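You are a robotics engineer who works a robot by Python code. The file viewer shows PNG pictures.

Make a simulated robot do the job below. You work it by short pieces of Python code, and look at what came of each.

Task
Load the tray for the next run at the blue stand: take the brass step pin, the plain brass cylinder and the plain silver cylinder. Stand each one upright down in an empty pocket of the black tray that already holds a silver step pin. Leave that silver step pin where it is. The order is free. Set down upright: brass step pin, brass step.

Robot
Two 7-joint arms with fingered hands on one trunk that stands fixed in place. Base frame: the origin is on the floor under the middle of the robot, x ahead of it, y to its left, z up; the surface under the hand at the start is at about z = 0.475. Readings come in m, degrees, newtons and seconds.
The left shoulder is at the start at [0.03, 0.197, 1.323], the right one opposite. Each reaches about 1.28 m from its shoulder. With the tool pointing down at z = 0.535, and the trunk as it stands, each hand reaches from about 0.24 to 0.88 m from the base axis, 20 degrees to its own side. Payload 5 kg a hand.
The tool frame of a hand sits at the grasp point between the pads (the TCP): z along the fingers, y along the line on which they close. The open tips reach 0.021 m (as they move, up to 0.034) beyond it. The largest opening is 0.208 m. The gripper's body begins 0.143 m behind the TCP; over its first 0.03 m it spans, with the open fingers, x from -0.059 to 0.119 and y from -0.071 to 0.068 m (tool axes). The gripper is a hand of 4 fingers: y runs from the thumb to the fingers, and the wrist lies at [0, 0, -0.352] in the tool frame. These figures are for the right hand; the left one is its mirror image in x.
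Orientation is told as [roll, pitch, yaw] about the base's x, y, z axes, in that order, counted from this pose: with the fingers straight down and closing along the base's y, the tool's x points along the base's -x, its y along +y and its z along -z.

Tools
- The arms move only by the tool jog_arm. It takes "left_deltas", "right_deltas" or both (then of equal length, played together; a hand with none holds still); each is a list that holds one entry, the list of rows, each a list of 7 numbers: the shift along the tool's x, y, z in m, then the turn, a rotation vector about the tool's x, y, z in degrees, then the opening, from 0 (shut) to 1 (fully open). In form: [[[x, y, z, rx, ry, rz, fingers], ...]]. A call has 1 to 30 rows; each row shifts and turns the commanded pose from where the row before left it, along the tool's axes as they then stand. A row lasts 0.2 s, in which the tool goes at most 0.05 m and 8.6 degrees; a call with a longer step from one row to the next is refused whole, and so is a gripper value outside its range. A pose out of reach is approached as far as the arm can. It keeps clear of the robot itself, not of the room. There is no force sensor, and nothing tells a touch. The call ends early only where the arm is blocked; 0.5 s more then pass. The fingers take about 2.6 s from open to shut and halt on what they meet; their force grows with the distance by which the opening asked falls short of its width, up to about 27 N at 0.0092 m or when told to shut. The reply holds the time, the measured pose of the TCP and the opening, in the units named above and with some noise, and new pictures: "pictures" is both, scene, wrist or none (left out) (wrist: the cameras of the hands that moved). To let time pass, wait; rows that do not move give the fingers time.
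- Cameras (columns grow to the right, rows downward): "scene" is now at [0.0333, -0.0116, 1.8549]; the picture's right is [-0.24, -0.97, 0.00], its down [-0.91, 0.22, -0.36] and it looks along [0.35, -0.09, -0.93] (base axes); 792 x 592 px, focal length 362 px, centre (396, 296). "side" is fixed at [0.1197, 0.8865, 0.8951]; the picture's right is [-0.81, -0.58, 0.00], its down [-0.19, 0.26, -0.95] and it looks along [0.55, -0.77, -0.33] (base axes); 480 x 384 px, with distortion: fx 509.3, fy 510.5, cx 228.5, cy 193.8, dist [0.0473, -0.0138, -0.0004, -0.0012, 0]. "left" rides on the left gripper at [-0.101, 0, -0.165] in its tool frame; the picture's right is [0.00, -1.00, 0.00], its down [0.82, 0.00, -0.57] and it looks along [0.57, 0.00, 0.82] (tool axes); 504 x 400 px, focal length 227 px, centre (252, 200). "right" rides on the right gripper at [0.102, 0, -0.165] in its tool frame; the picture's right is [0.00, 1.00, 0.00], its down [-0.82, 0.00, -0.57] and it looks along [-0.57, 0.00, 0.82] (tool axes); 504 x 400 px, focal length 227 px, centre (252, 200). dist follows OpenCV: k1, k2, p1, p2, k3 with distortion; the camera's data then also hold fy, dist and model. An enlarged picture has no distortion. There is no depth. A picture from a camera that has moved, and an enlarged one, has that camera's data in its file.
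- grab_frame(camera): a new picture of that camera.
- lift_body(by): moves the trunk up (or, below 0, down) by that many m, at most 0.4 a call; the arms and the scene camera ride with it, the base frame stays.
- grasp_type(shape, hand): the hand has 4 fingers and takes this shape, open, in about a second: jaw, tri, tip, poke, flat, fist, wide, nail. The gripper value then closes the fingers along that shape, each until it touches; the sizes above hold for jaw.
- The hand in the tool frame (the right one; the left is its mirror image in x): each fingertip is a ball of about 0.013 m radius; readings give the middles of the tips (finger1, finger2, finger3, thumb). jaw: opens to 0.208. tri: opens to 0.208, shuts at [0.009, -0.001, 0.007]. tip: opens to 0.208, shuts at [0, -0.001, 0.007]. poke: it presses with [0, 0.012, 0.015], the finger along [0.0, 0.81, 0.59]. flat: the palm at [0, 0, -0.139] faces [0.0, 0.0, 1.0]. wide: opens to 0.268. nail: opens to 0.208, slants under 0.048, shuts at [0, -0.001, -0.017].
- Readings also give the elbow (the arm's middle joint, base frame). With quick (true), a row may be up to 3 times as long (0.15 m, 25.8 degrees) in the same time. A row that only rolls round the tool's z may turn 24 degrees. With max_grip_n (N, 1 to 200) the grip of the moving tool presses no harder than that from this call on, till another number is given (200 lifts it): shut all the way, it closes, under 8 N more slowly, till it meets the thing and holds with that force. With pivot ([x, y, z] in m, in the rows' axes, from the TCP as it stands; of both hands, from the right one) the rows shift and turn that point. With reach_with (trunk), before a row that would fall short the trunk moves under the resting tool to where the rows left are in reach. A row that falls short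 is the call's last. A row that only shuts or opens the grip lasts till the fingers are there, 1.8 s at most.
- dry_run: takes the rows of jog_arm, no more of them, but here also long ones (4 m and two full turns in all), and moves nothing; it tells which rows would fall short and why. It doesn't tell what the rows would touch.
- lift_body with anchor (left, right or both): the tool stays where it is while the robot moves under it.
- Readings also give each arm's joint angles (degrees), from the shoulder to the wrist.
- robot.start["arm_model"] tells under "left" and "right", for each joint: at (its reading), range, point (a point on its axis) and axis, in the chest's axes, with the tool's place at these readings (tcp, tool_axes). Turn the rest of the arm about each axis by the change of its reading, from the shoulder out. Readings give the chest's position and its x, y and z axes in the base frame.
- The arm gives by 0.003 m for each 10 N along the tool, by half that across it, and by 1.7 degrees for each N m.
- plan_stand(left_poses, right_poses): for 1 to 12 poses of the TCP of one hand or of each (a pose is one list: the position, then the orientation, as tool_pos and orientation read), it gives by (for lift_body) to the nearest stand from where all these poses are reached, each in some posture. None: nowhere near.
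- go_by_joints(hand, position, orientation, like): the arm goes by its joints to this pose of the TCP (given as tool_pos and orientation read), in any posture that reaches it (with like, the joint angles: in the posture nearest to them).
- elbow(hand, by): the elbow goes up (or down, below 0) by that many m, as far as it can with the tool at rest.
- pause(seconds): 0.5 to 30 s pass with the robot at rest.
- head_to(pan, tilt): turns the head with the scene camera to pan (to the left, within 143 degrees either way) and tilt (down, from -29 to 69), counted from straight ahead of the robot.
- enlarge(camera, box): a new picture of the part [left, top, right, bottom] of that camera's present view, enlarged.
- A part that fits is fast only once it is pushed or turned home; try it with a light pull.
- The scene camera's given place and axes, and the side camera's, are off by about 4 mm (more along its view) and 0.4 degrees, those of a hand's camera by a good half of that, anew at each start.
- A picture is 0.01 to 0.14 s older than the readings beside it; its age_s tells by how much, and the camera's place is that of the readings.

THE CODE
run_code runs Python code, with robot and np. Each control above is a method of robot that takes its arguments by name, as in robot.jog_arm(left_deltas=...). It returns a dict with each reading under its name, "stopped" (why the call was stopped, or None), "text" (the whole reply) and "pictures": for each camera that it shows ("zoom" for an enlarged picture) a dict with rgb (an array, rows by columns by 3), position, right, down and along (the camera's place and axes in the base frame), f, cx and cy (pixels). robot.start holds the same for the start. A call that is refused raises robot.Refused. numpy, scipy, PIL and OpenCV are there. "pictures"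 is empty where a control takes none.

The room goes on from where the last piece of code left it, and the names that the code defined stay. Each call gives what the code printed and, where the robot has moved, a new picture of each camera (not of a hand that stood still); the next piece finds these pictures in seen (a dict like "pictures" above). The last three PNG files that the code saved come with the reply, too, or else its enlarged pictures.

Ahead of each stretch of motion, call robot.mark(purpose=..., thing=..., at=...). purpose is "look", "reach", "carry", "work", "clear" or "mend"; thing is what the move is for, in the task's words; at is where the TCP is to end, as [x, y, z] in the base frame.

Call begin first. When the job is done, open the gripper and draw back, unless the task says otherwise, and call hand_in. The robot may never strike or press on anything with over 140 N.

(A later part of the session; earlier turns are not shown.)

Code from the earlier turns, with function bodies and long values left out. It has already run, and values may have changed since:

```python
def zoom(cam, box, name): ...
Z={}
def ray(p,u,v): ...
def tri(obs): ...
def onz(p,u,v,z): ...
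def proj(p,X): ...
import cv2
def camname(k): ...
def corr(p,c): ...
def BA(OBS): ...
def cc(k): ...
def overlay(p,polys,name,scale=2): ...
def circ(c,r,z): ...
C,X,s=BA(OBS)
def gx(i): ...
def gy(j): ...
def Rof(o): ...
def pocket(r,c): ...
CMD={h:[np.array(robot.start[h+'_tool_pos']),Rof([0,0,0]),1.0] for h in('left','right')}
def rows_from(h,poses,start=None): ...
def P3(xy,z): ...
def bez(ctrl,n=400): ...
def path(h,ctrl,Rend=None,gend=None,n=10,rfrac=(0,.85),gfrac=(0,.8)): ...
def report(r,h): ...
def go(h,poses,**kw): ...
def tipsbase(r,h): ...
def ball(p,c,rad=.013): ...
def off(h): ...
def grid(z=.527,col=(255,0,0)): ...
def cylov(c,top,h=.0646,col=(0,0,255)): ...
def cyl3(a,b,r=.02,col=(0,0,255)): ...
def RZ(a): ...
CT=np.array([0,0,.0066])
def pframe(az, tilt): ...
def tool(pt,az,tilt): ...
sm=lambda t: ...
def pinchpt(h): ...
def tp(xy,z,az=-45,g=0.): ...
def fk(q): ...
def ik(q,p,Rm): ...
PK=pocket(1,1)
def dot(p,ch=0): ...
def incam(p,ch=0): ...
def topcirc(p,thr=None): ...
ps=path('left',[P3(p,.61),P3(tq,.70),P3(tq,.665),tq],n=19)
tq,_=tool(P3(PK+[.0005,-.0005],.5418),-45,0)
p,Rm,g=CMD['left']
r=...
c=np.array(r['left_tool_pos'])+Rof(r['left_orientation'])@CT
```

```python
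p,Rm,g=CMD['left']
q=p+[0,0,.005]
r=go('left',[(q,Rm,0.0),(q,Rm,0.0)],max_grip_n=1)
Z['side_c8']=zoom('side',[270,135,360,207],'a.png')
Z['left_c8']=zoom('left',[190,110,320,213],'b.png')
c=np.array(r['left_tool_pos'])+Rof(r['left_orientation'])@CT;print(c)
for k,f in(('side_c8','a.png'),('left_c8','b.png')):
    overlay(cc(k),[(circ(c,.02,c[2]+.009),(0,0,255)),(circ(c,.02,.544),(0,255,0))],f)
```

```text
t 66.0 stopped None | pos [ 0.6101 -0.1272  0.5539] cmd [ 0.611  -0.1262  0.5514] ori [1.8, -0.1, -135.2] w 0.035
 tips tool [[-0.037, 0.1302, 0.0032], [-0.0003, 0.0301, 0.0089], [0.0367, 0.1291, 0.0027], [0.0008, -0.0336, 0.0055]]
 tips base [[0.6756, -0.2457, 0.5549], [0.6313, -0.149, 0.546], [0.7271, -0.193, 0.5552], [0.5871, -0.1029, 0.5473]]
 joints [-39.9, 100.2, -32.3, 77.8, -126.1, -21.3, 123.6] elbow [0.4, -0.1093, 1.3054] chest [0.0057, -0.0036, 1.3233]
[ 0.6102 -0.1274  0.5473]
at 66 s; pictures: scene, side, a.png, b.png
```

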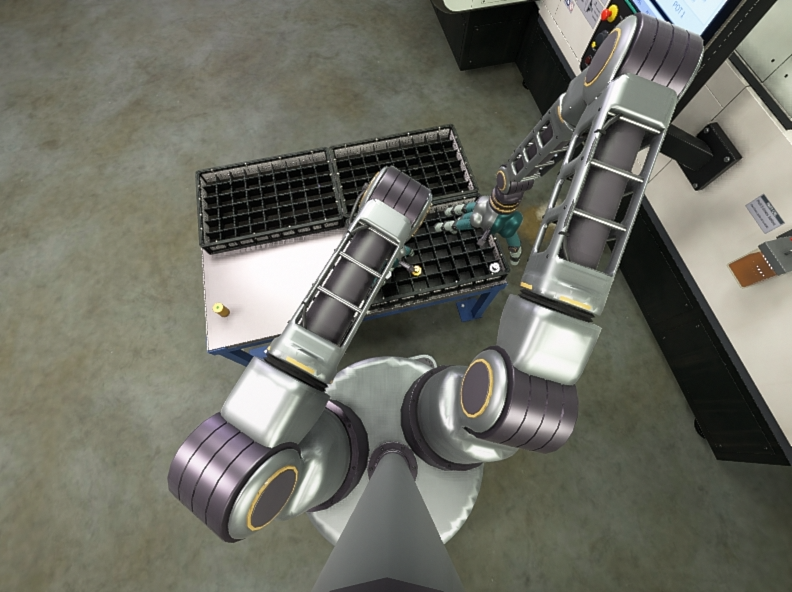

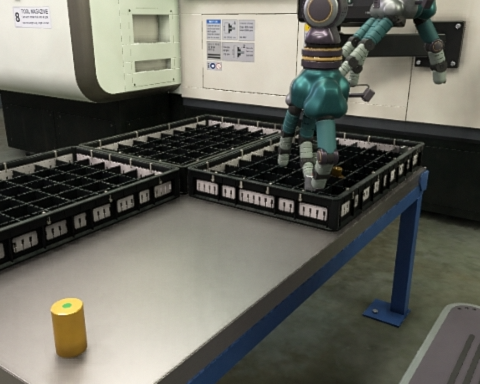

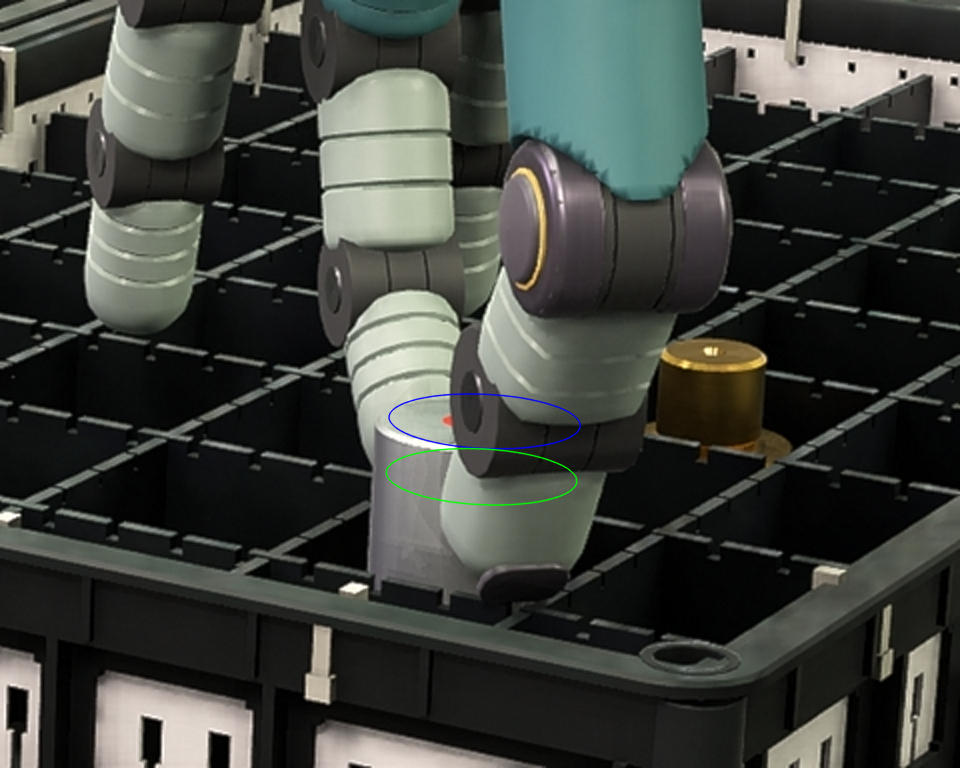

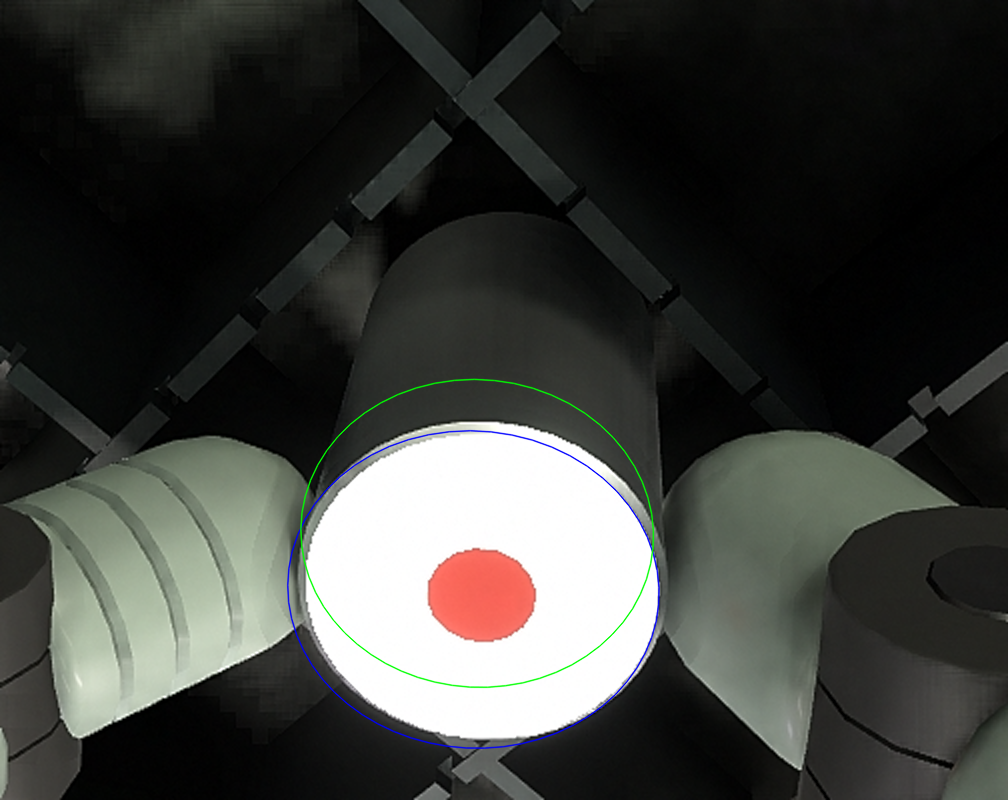

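```python
robot.mark(purpose='clear',thing='plain silver cylinder',at=[float(PK[0]),float(PK[1]),0.60])
p,Rm,g=CMD['left']
r=go('left',[(p,Rm,0.225)])
Z['side_c9']=zoom('side',[270,135,360,207],'a.png')
Z['left_c9']=zoom('left',[190,110,320,213],'b.png')
c=np.array(r['left_tool_pos'])+Rof(r['left_orientation'])@CT;print(c)
for k,f in(('side_c9','a.png'),('left_c9','b.png')):
    overlay(cc(k),[(circ(c,.02,.544),(0,255,0))],f)
```

```text
t 67.2 stopped None | pos [ 0.6098 -0.1269  0.5542] cmd [ 0.611  -0.1262  0.5514] ori [1.8, -0.1, -135.2] w 0.0466
 tips tool [[-0.037, 0.1302, 0.0032], [0.0, 0.0355, 0.0095], [0.0371, 0.1315, 0.0035], [-0.0011, -0.0423, 0.006]]
 tips base [[0.6753, -0.2454, 0.5552], [0.635, -0.1523, 0.5458], [0.7288, -0.1941, 0.5548], [0.5794, -0.0978, 0.5469]]
 joints [-39.9, 100.2, -32.3, 77.8, -126.1, -21.3, 123.6] elbow [0.4, -0.1093, 1.3054] chest [0.0056, -0.0036, 1.3234]
[ 0.6099 -0.1271  0.5476]
at 67 s; pictures: scene, left, side, a.png, b.png
```

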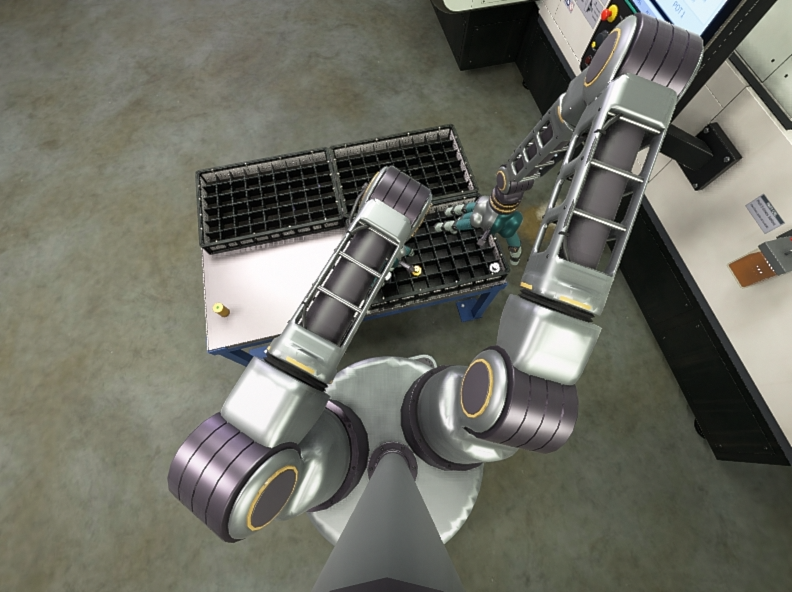

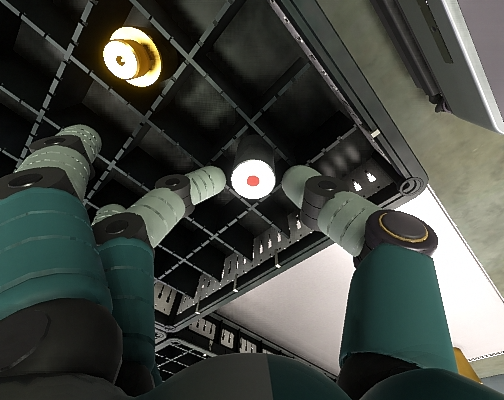

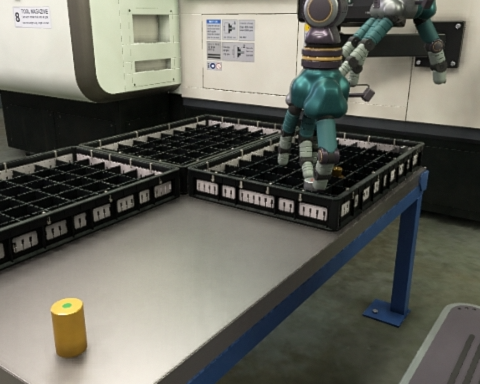

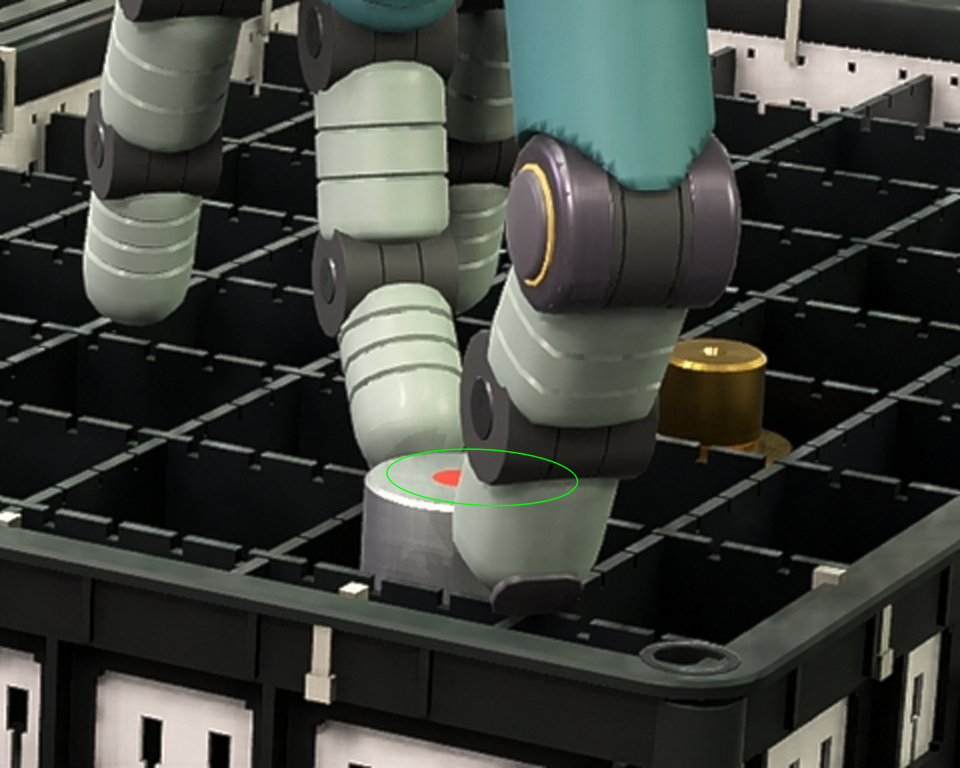

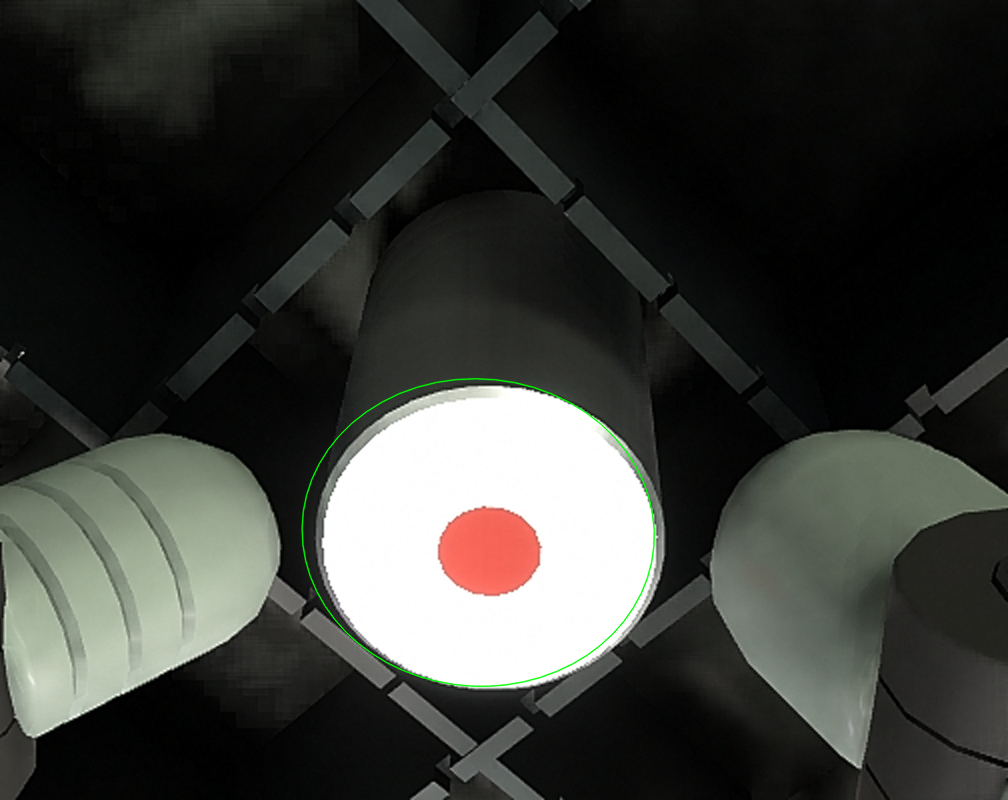

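```python
AZB=-90
hq,Rb=tool(P3(X['bc'],.577),AZB,0)
PB=pocket(3,1)
seq=[(P3(CMD['left'][0],.64),CMD['left'][1],.29),tp(X['bc'],.62,AZB),tp(X['bc'],.527,AZB),tp(X['bc'],.65,AZB),tp(PB,.66,AZB),tp(PB,.541,AZB),tp(PB,.70,AZB),tp((.62,.25),.76,AZB)]
t=robot.dry_run(left_deltas=[rows_from('left',seq)])['text'].split('\n')[0];print(t)
assert t.startswith('every row')
robot.mark(purpose='reach',thing='plain brass cylinder',at=tool(P3(X['bc'],.529),AZB,0)[0].tolist())
p,Rm,g=CMD['left']
ps=path('left',[P3(p,.66),P3(p,.68),P3(hq,.68),hq],Rb,0.29,n=24,rfrac=(.2,.85),gfrac=(.15,.3))
print(np.array([q for q,_,_ in ps])[:9])
r=go('left',ps)
Z['side_h4']=zoom('side',[0,230,170,366],'a.png')
Z['left_h4']=zoom('left',[170,100,340,235],'b.png')
T=tipsbase(r,'left')
for k,f in(('side_h4','a.png'),('left_h4','b.png')):
    p=cc(k);overlay(p,[(ball(p,T[1]),(255,0,0)),(ball(p,T[3],.015),(255,0,0))]+cylov(X['bc'],X['bc'][2]),f)
```

```text
every row is in reach
[[ 0.611  -0.1262  0.5552]
 [ 0.611  -0.1261  0.566 ]
 [ 0.6111 -0.1249  0.5833]
 [ 0.6113 -0.1183  0.6054]
 [ 0.6119 -0.0995  0.6262]
 [ 0.6129 -0.07    0.6404]
 [ 0.6141 -0.0345  0.6496]
 [ 0.6155  0.005   0.6555]
 [ 0.6169  0.0474  0.6593]]
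t 72.5 stopped None | pos [0.6331 0.5366 0.5868] cmd [0.6333 0.5357 0.5836] ori [2.3, 0.0, -180.0] w 0.0594
 tips tool [[-0.0372, 0.1591, -0.0149], [-0.0002, 0.0435, 0.0076], [0.0373, 0.1613, -0.0156], [0.0001, -0.0453, 0.0064]]
 tips base [[0.5959, 0.3782, 0.6081], [0.6329, 0.4928, 0.581], [0.6704, 0.3761, 0.6089], [0.6332, 0.5816, 0.5786]]
 joints [17.1, 79.2, -36.0, 72.5, -138.3, -29.2, 31.0] elbow [0.4783, 0.3679, 1.3171] chest [0.0071, 0.0001, 1.3238]
at 73 s; pictures: scene, left, side, a.png, b.png
```

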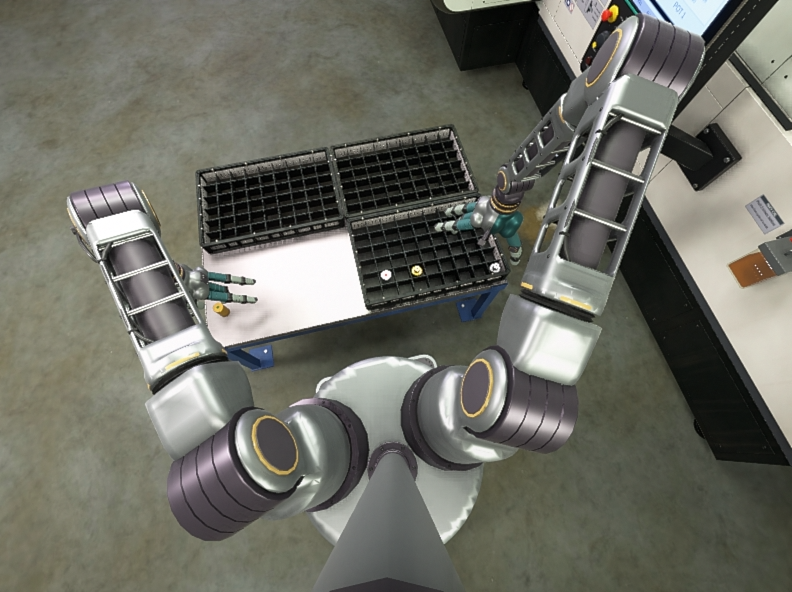

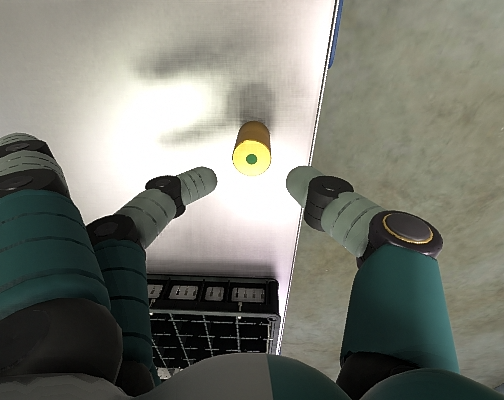

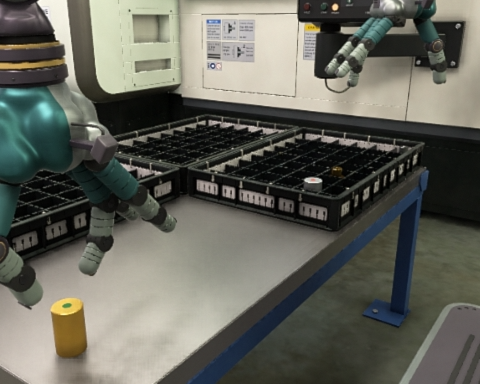

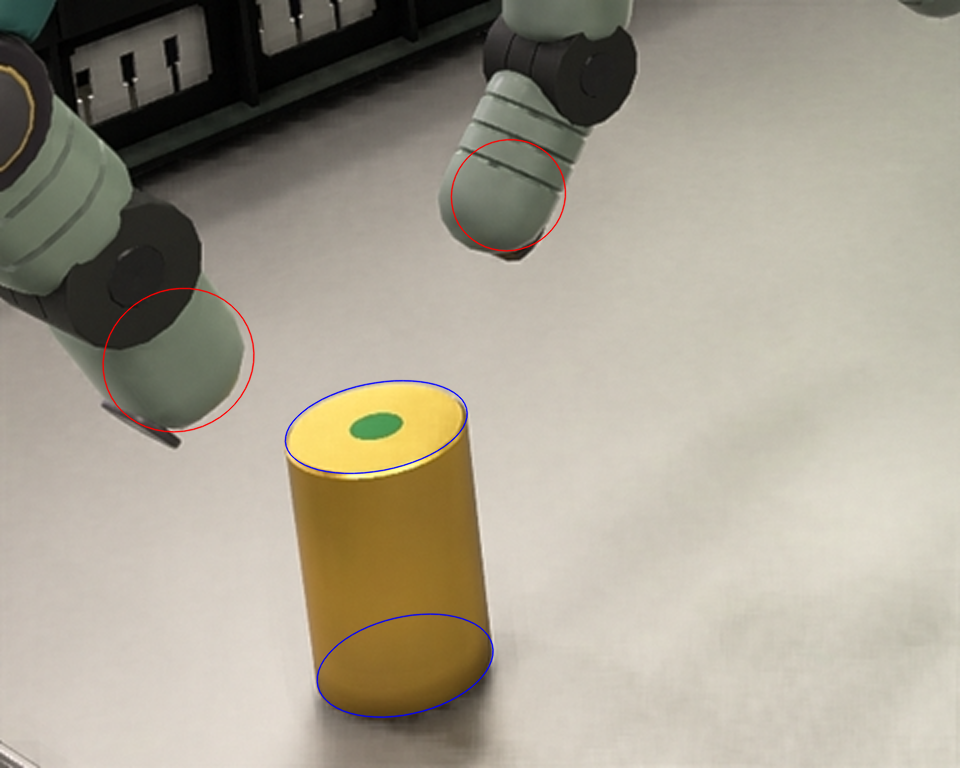

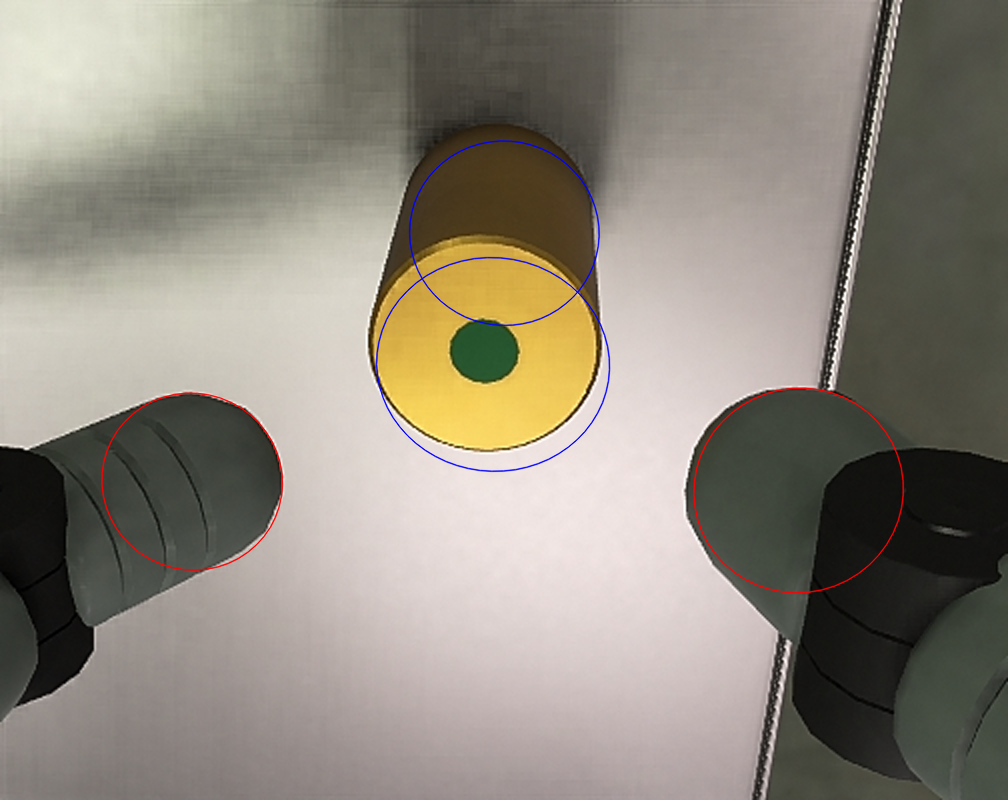

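```python
q,_=tool(P3(X['bc'][:2]+np.array([-.0032,-.002]),.5262),AZB,0)
r=go('left',path('left',[P3(q,.565),q],n=6))
Z['side_h5']=zoom('side',[0,255,140,367],'a.png')
Z['left_h5']=zoom('left',[190,130,314,228],'b.png')
T=tipsbase(r,'left')
for k,f in(('side_h5','a.png'),('left_h5','b.png')):
    p=cc(k);overlay(p,[(ball(p,T[1]),(255,0,0)),(ball(p,T[3],.015),(255,0,0))]+cylov(X['bc'],X['bc'][2]),f)
def gdot(p):
    im=p['rgb'].astype(int);m=(im[...,1]-im[...,0]>25)&(im[...,1]-im[...,2]>20)
    m[:120]=0;m[:,:180]=0;m[:,330:]=0
    n,lab,st,ce=cv2.connectedComponentsWithStats(m.astype(np.uint8));k=1+np.argmax(st[1:,4]);return ce[k]+.5,st[k,4]
print(gdot(Z['left_h5']),'silver had',dot(Z['left_m8']))
```

```text
t 74.2 stopped None | pos [0.63   0.5329 0.5349] cmd [0.6301 0.5337 0.5328] ori [2.3, -0.1, -180.0] w 0.0594
 tips tool [[-0.0372, 0.1591, -0.0149], [-0.0002, 0.0435, 0.0076], [0.0373, 0.1613, -0.0156], [0.0001, -0.0453, 0.0064]]
 tips base [[0.5928, 0.3745, 0.5562], [0.6298, 0.4891, 0.5291], [0.6673, 0.3724, 0.5569], [0.6301, 0.5779, 0.5267]]
 joints [19.5, 84.7, -35.5, 66.7, -138.0, -28.8, 31.9] elbow [0.4738, 0.3724, 1.2722] chest [0.0072, 0.0001, 1.3241]
(array([253.4309, 243.497 ]), np.int32(2025)) silver had (array([252.5803, 235.2887]), np.int32(2168))
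at 74 s; pictures: scene, left, side, a.png, b.png
```

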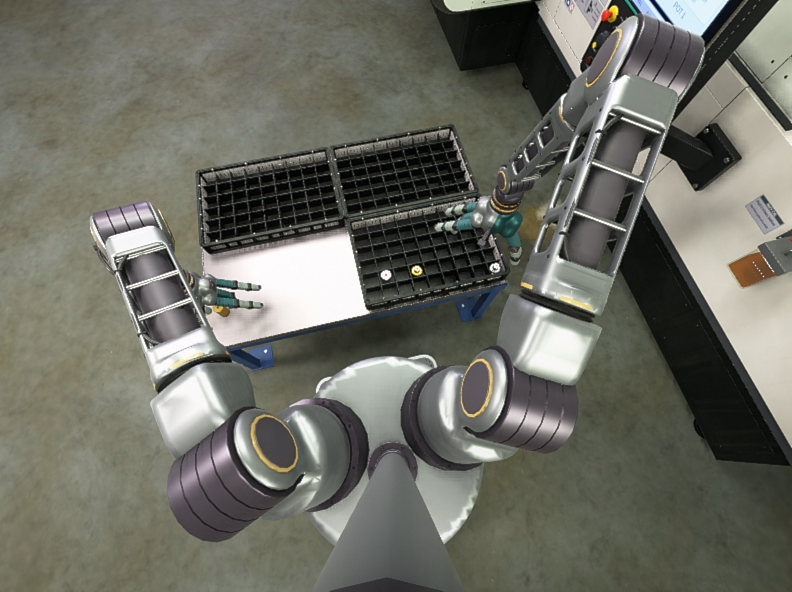

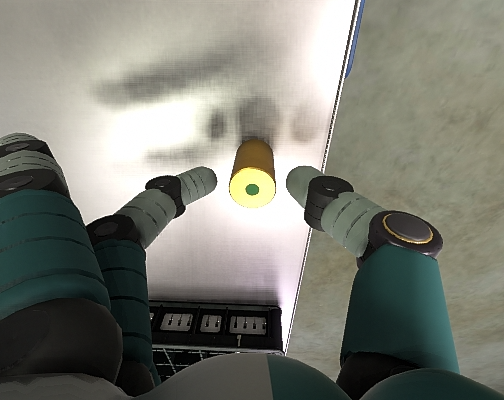

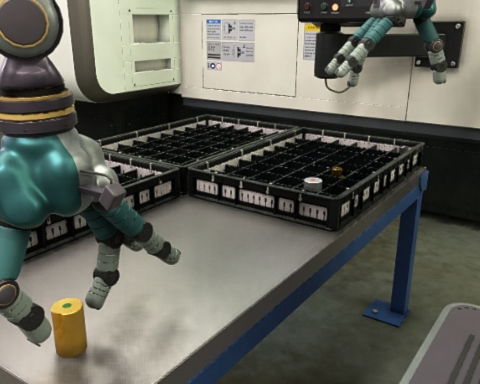

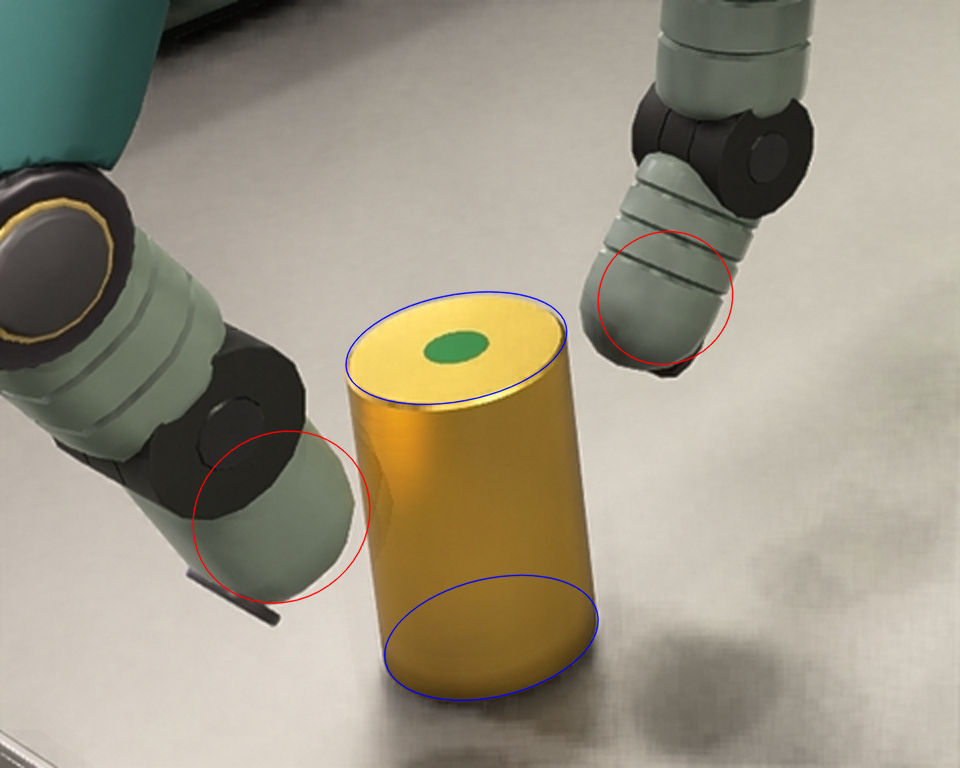

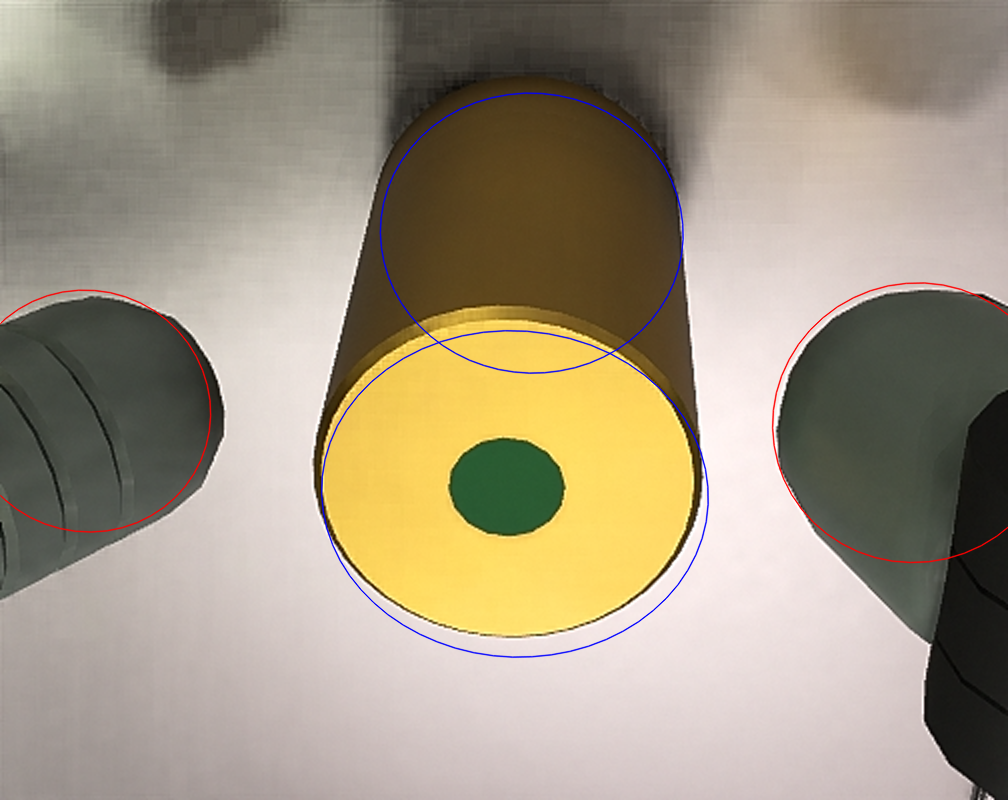

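```python
p,Rm,g=CMD['left']
r=go('left',[(p,Rm,0.0)],max_grip_n=18)
GL=dict(r);Z['left_g8']=zoom('left',[190,130,314,228],'c.png')
robot.mark(purpose='carry',thing='plain brass cylinder',at=[float(PB[0]),float(PB[1]),0.551])
r=go('left',path('left',[p+[0,0,.03]],n=4))
Z['side_g9']=zoom('side',[0,235,140,347],'a.png')
Z['left_g9']=zoom('left',[190,130,314,228],'b.png')
print(gdot(Z['left_g8']),gdot(Z['left_g9']))
c=X['bc']+[0,0,r['left_tool_pos'][2]-GL['left_tool_pos'][2]]
overlay(cc('side_g9'),cylov(c,c[2]),'a.png')
```

```text
t 76.8 stopped None | pos [0.6297 0.5325 0.5345] cmd [0.6301 0.5337 0.5328] ori [2.2, 0.0, -180.0] w 0.0362
 tips tool [[-0.037, 0.1299, 0.0034], [-0.0003, 0.0283, 0.0081], [0.0369, 0.1315, 0.0027], [-0.0004, -0.0343, 0.0047]]
 tips base [[0.5927, 0.4026, 0.5361], [0.6294, 0.5039, 0.5275], [0.6666, 0.401, 0.5368], [0.6293, 0.5666, 0.5285]]
 joints [19.5, 84.7, -35.3, 67.0, -138.0, -28.5, 31.7] elbow [0.4738, 0.3724, 1.2722] chest [0.0074, 0.0003, 1.324]
t 78.1 stopped None | pos [0.6291 0.5329 0.5661] cmd [0.6301 0.5337 0.5628] ori [2.3, 0.0, -180.0] w 0.0358
 tips tool [[-0.0368, 0.1256, 0.0048], [-0.0003, 0.0283, 0.0081], [0.0377, 0.125, 0.0055], [-0.0004, -0.0343, 0.0047]]
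 tips base [[0.5923, 0.4072, 0.5663], [0.6288, 0.5043, 0.5591], [0.6668, 0.4078, 0.5656], [0.6287, 0.567, 0.56]]
 joints [17.9, 81.3, -35.7, 71.0, -137.5, -28.6, 30.6] elbow [0.4798, 0.3702, 1.3017] chest [0.0063, 0.0006, 1.323]
(array([254.4273, 244.2949]), np.int32(2023)) (array([253.6277, 243.3106]), np.int32(2012))
at 78 s; pictures: scene, left, side, c.png, b.png, a.png
```

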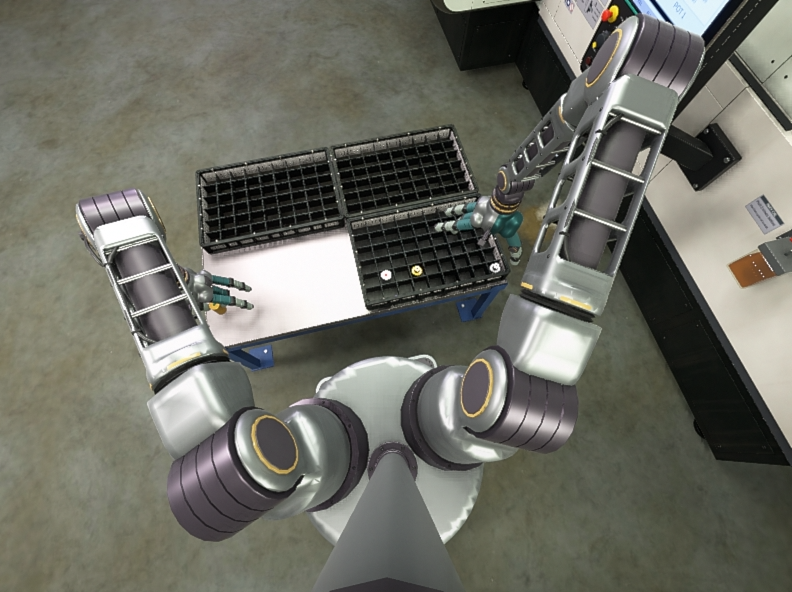

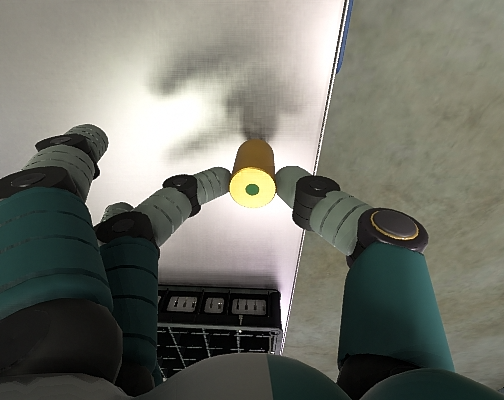

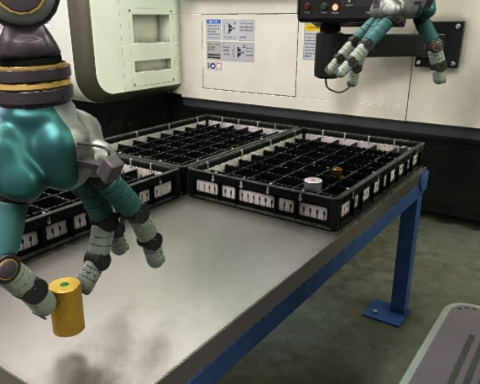

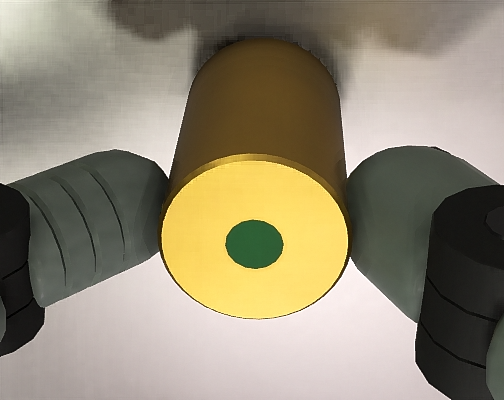

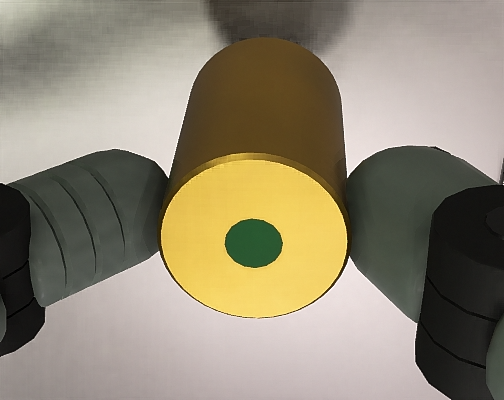

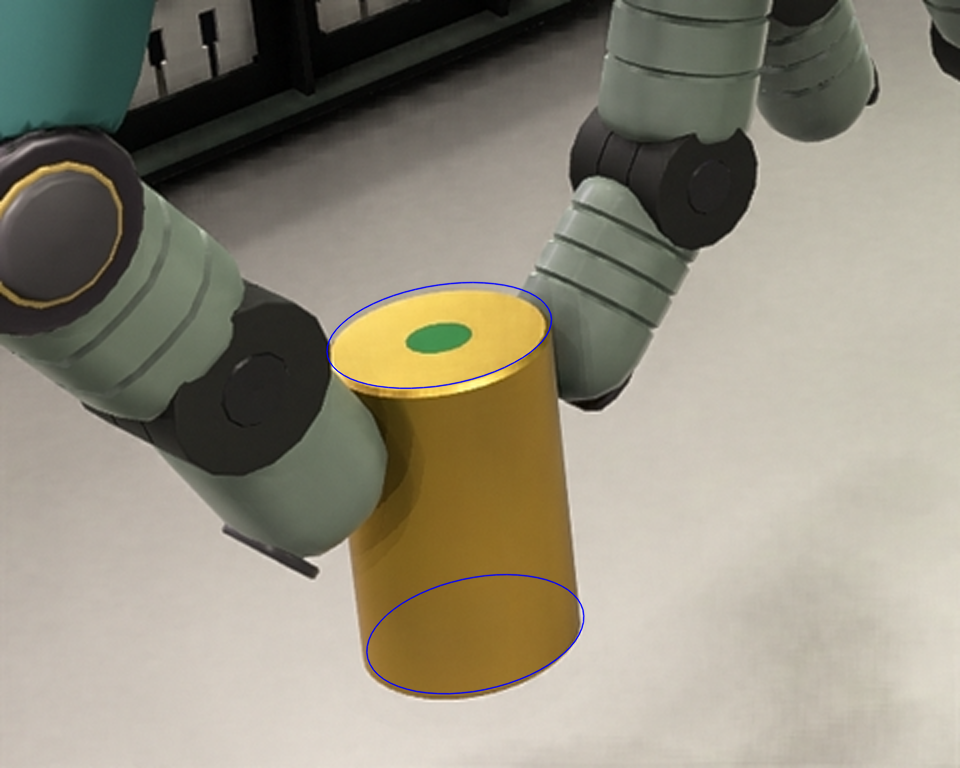

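```python
p,Rm,g=CMD['left']
PBt=PB+[-.001,.0025]
tq,_=tool(P3(PBt,.592),AZB,0)
ps=path('left',[P3(p,.60),P3(tq,.69),P3(tq,.67),tq],n=27)
print(np.array([q for q,_,_ in ps])[12:])
r=go('left',ps)
Z['side_c10']=zoom('side',[205,95,335,199],'a.png')
Z['left_c10']=zoom('left',[170,80,340,215],'b.png')
c=np.array(r['left_tool_pos'])+Rof(r['left_orientation'])@CT
def grid(z=.527,col=(255,0,0)):
    return [([[gx(i),y,z] for y in np.linspace(gy(0),gy(4),20)],col) for i in range(2,6)]+[([[x,gy(j),z] for x in np.linspace(gx(2),gx(6),20)],col) for j in range(1,4)]
for k,f in(('side_c10','a.png'),('left_c10','b.png')):
    overlay(cc(k),grid()+cylov(c,c[2]+.0113)+[(circ(PB,.02,.527),(0,255,0))],f)
z=robot.enlarge(camera='left',box=[190,130,314,228])['pictures']['zoom'];print(gdot(z),c)
```

```text
[[ 0.6796  0.2128  0.6338]
 [ 0.6855  0.1741  0.6389]
 [ 0.6914  0.1357  0.6434]
 [ 0.6973  0.0978  0.6474]
 [ 0.703   0.0609  0.6506]
 [ 0.7084  0.0255  0.653 ]
 [ 0.7136 -0.0081  0.6542]
 [ 0.7184 -0.0393  0.6541]
 [ 0.7228 -0.0677  0.652 ]
 [ 0.7266 -0.0925  0.6472]
 [ 0.7295 -0.1117  0.6375]
 [ 0.731  -0.1211  0.6227]
 [ 0.7313 -0.123   0.6097]
 [ 0.7313 -0.1232  0.6014]
 [ 0.7313 -0.1232  0.5986]]
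t 84.0 stopped None | pos [ 0.73   -0.1249  0.6005] cmd [ 0.7313 -0.1232  0.5986] ori [2.2, 0.0, -179.9] w 0.0356
 tips tool [[-0.0368, 0.1256, 0.0048], [-0.0003, 0.0283, 0.0081], [0.0377, 0.125, 0.0055], [-0.0004, -0.0343, 0.0047]]
 tips base [[0.6934, -0.2507, 0.6005], [0.7297, -0.1535, 0.5935], [0.7679, -0.25, 0.5998], [0.7295, -0.0908, 0.5945]]
 joints [-35.3, 102.5, -42.6, 59.0, -131.9, -39.2, 87.5] elbow [0.4195, -0.0765, 1.2768] chest [0.0059, -0.0025, 1.3211]
(array([253.8765, 243.3838]), np.int32(2194)) [ 0.73   -0.1252  0.5939]
at 84 s; pictures: scene, left, side, a.png, b.png
```

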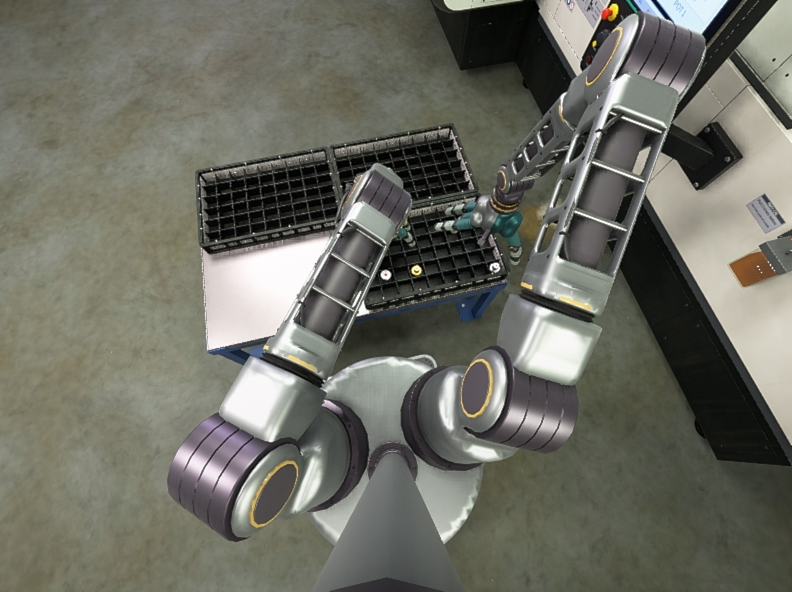

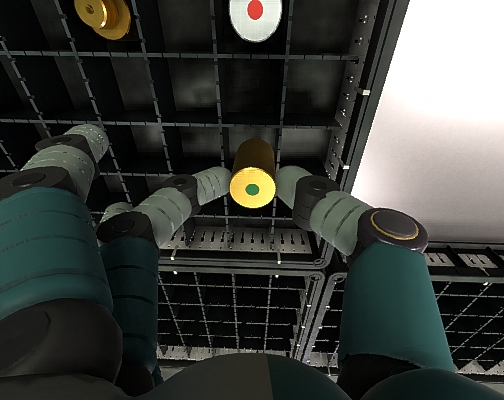

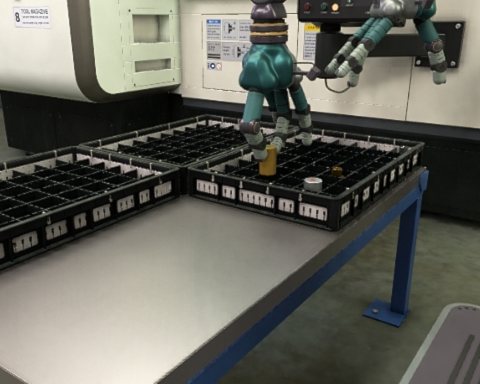

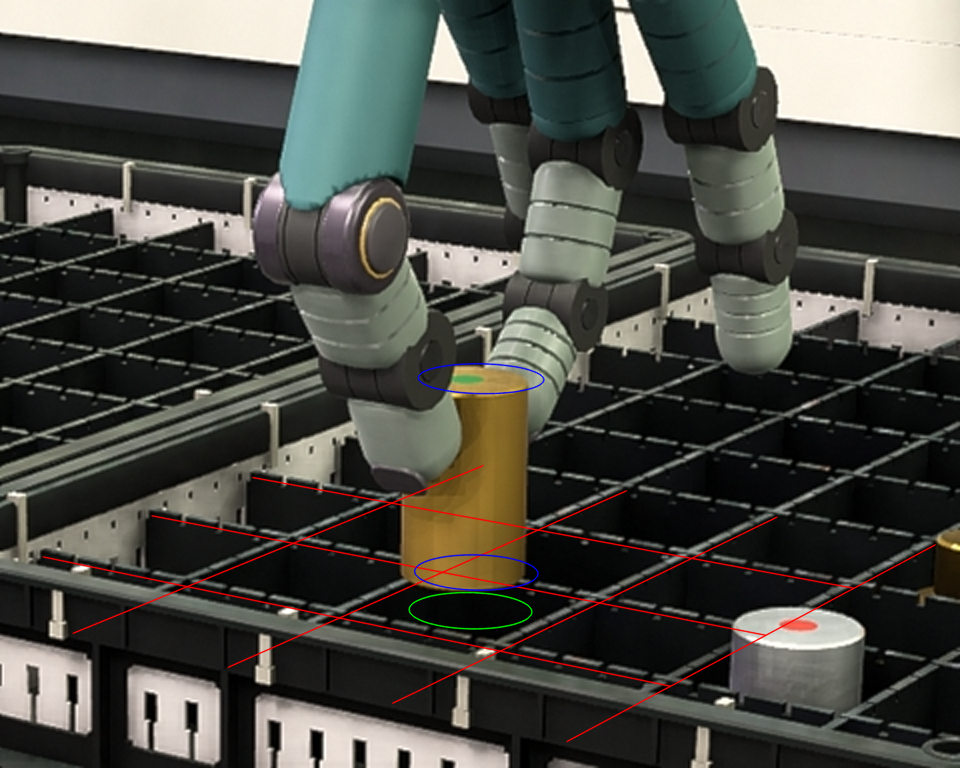

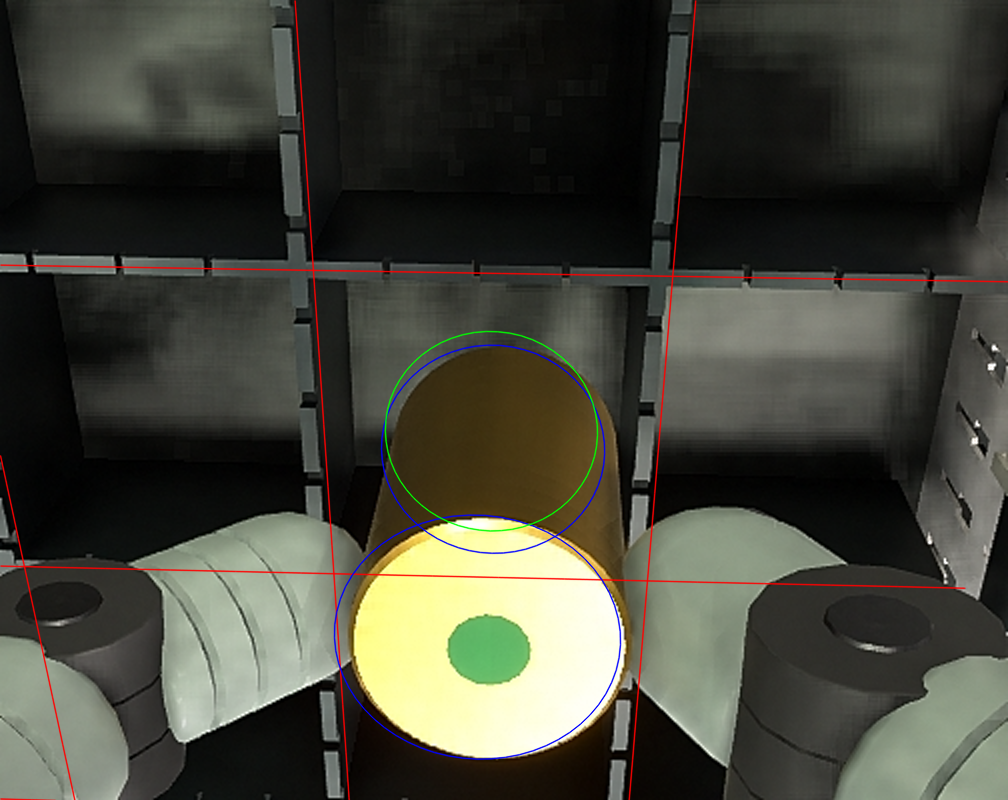

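```python
tq,_=tool(P3(PBt+[0,-.0005],.5418),AZB,0)
r=go('left',path('left',[tq],n=8))
Z['side_c11']=zoom('side',[225,125,315,197],'a.png')
Z['left_c11']=zoom('left',[190,110,320,213],'b.png')
c=np.array(r['left_tool_pos'])+Rof(r['left_orientation'])@CT;print(c)
for k,f in(('side_c11','a.png'),('left_c11','b.png')):
    overlay(cc(k),[(circ(c,.02,c[2]+.0113),(0,0,255)),(circ(c,.02,.544),(0,255,0))],f)
```

```text
t 85.9 stopped None | pos [ 0.7327 -0.1251  0.5503] cmd [ 0.7313 -0.1237  0.5484] ori [2.1, -0.1, -180.0] w 0.0356
 tips tool [[-0.0368, 0.1256, 0.0048], [-0.0003, 0.0283, 0.0081], [0.0377, 0.125, 0.0055], [-0.0004, -0.0343, 0.0047]]
 tips base [[0.6959, -0.2508, 0.5502], [0.7324, -0.1537, 0.5432], [0.7704, -0.2502, 0.5493], [0.7323, -0.091, 0.5443]]
 joints [-31.8, 109.4, -44.4, 49.6, -132.1, -40.2, 90.7] elbow [0.421, -0.062, 1.2276] chest [0.007, -0.003, 1.329]
[ 0.7327 -0.1253  0.5437]
at 86 s; pictures: scene, left, side, a.png, b.png
```

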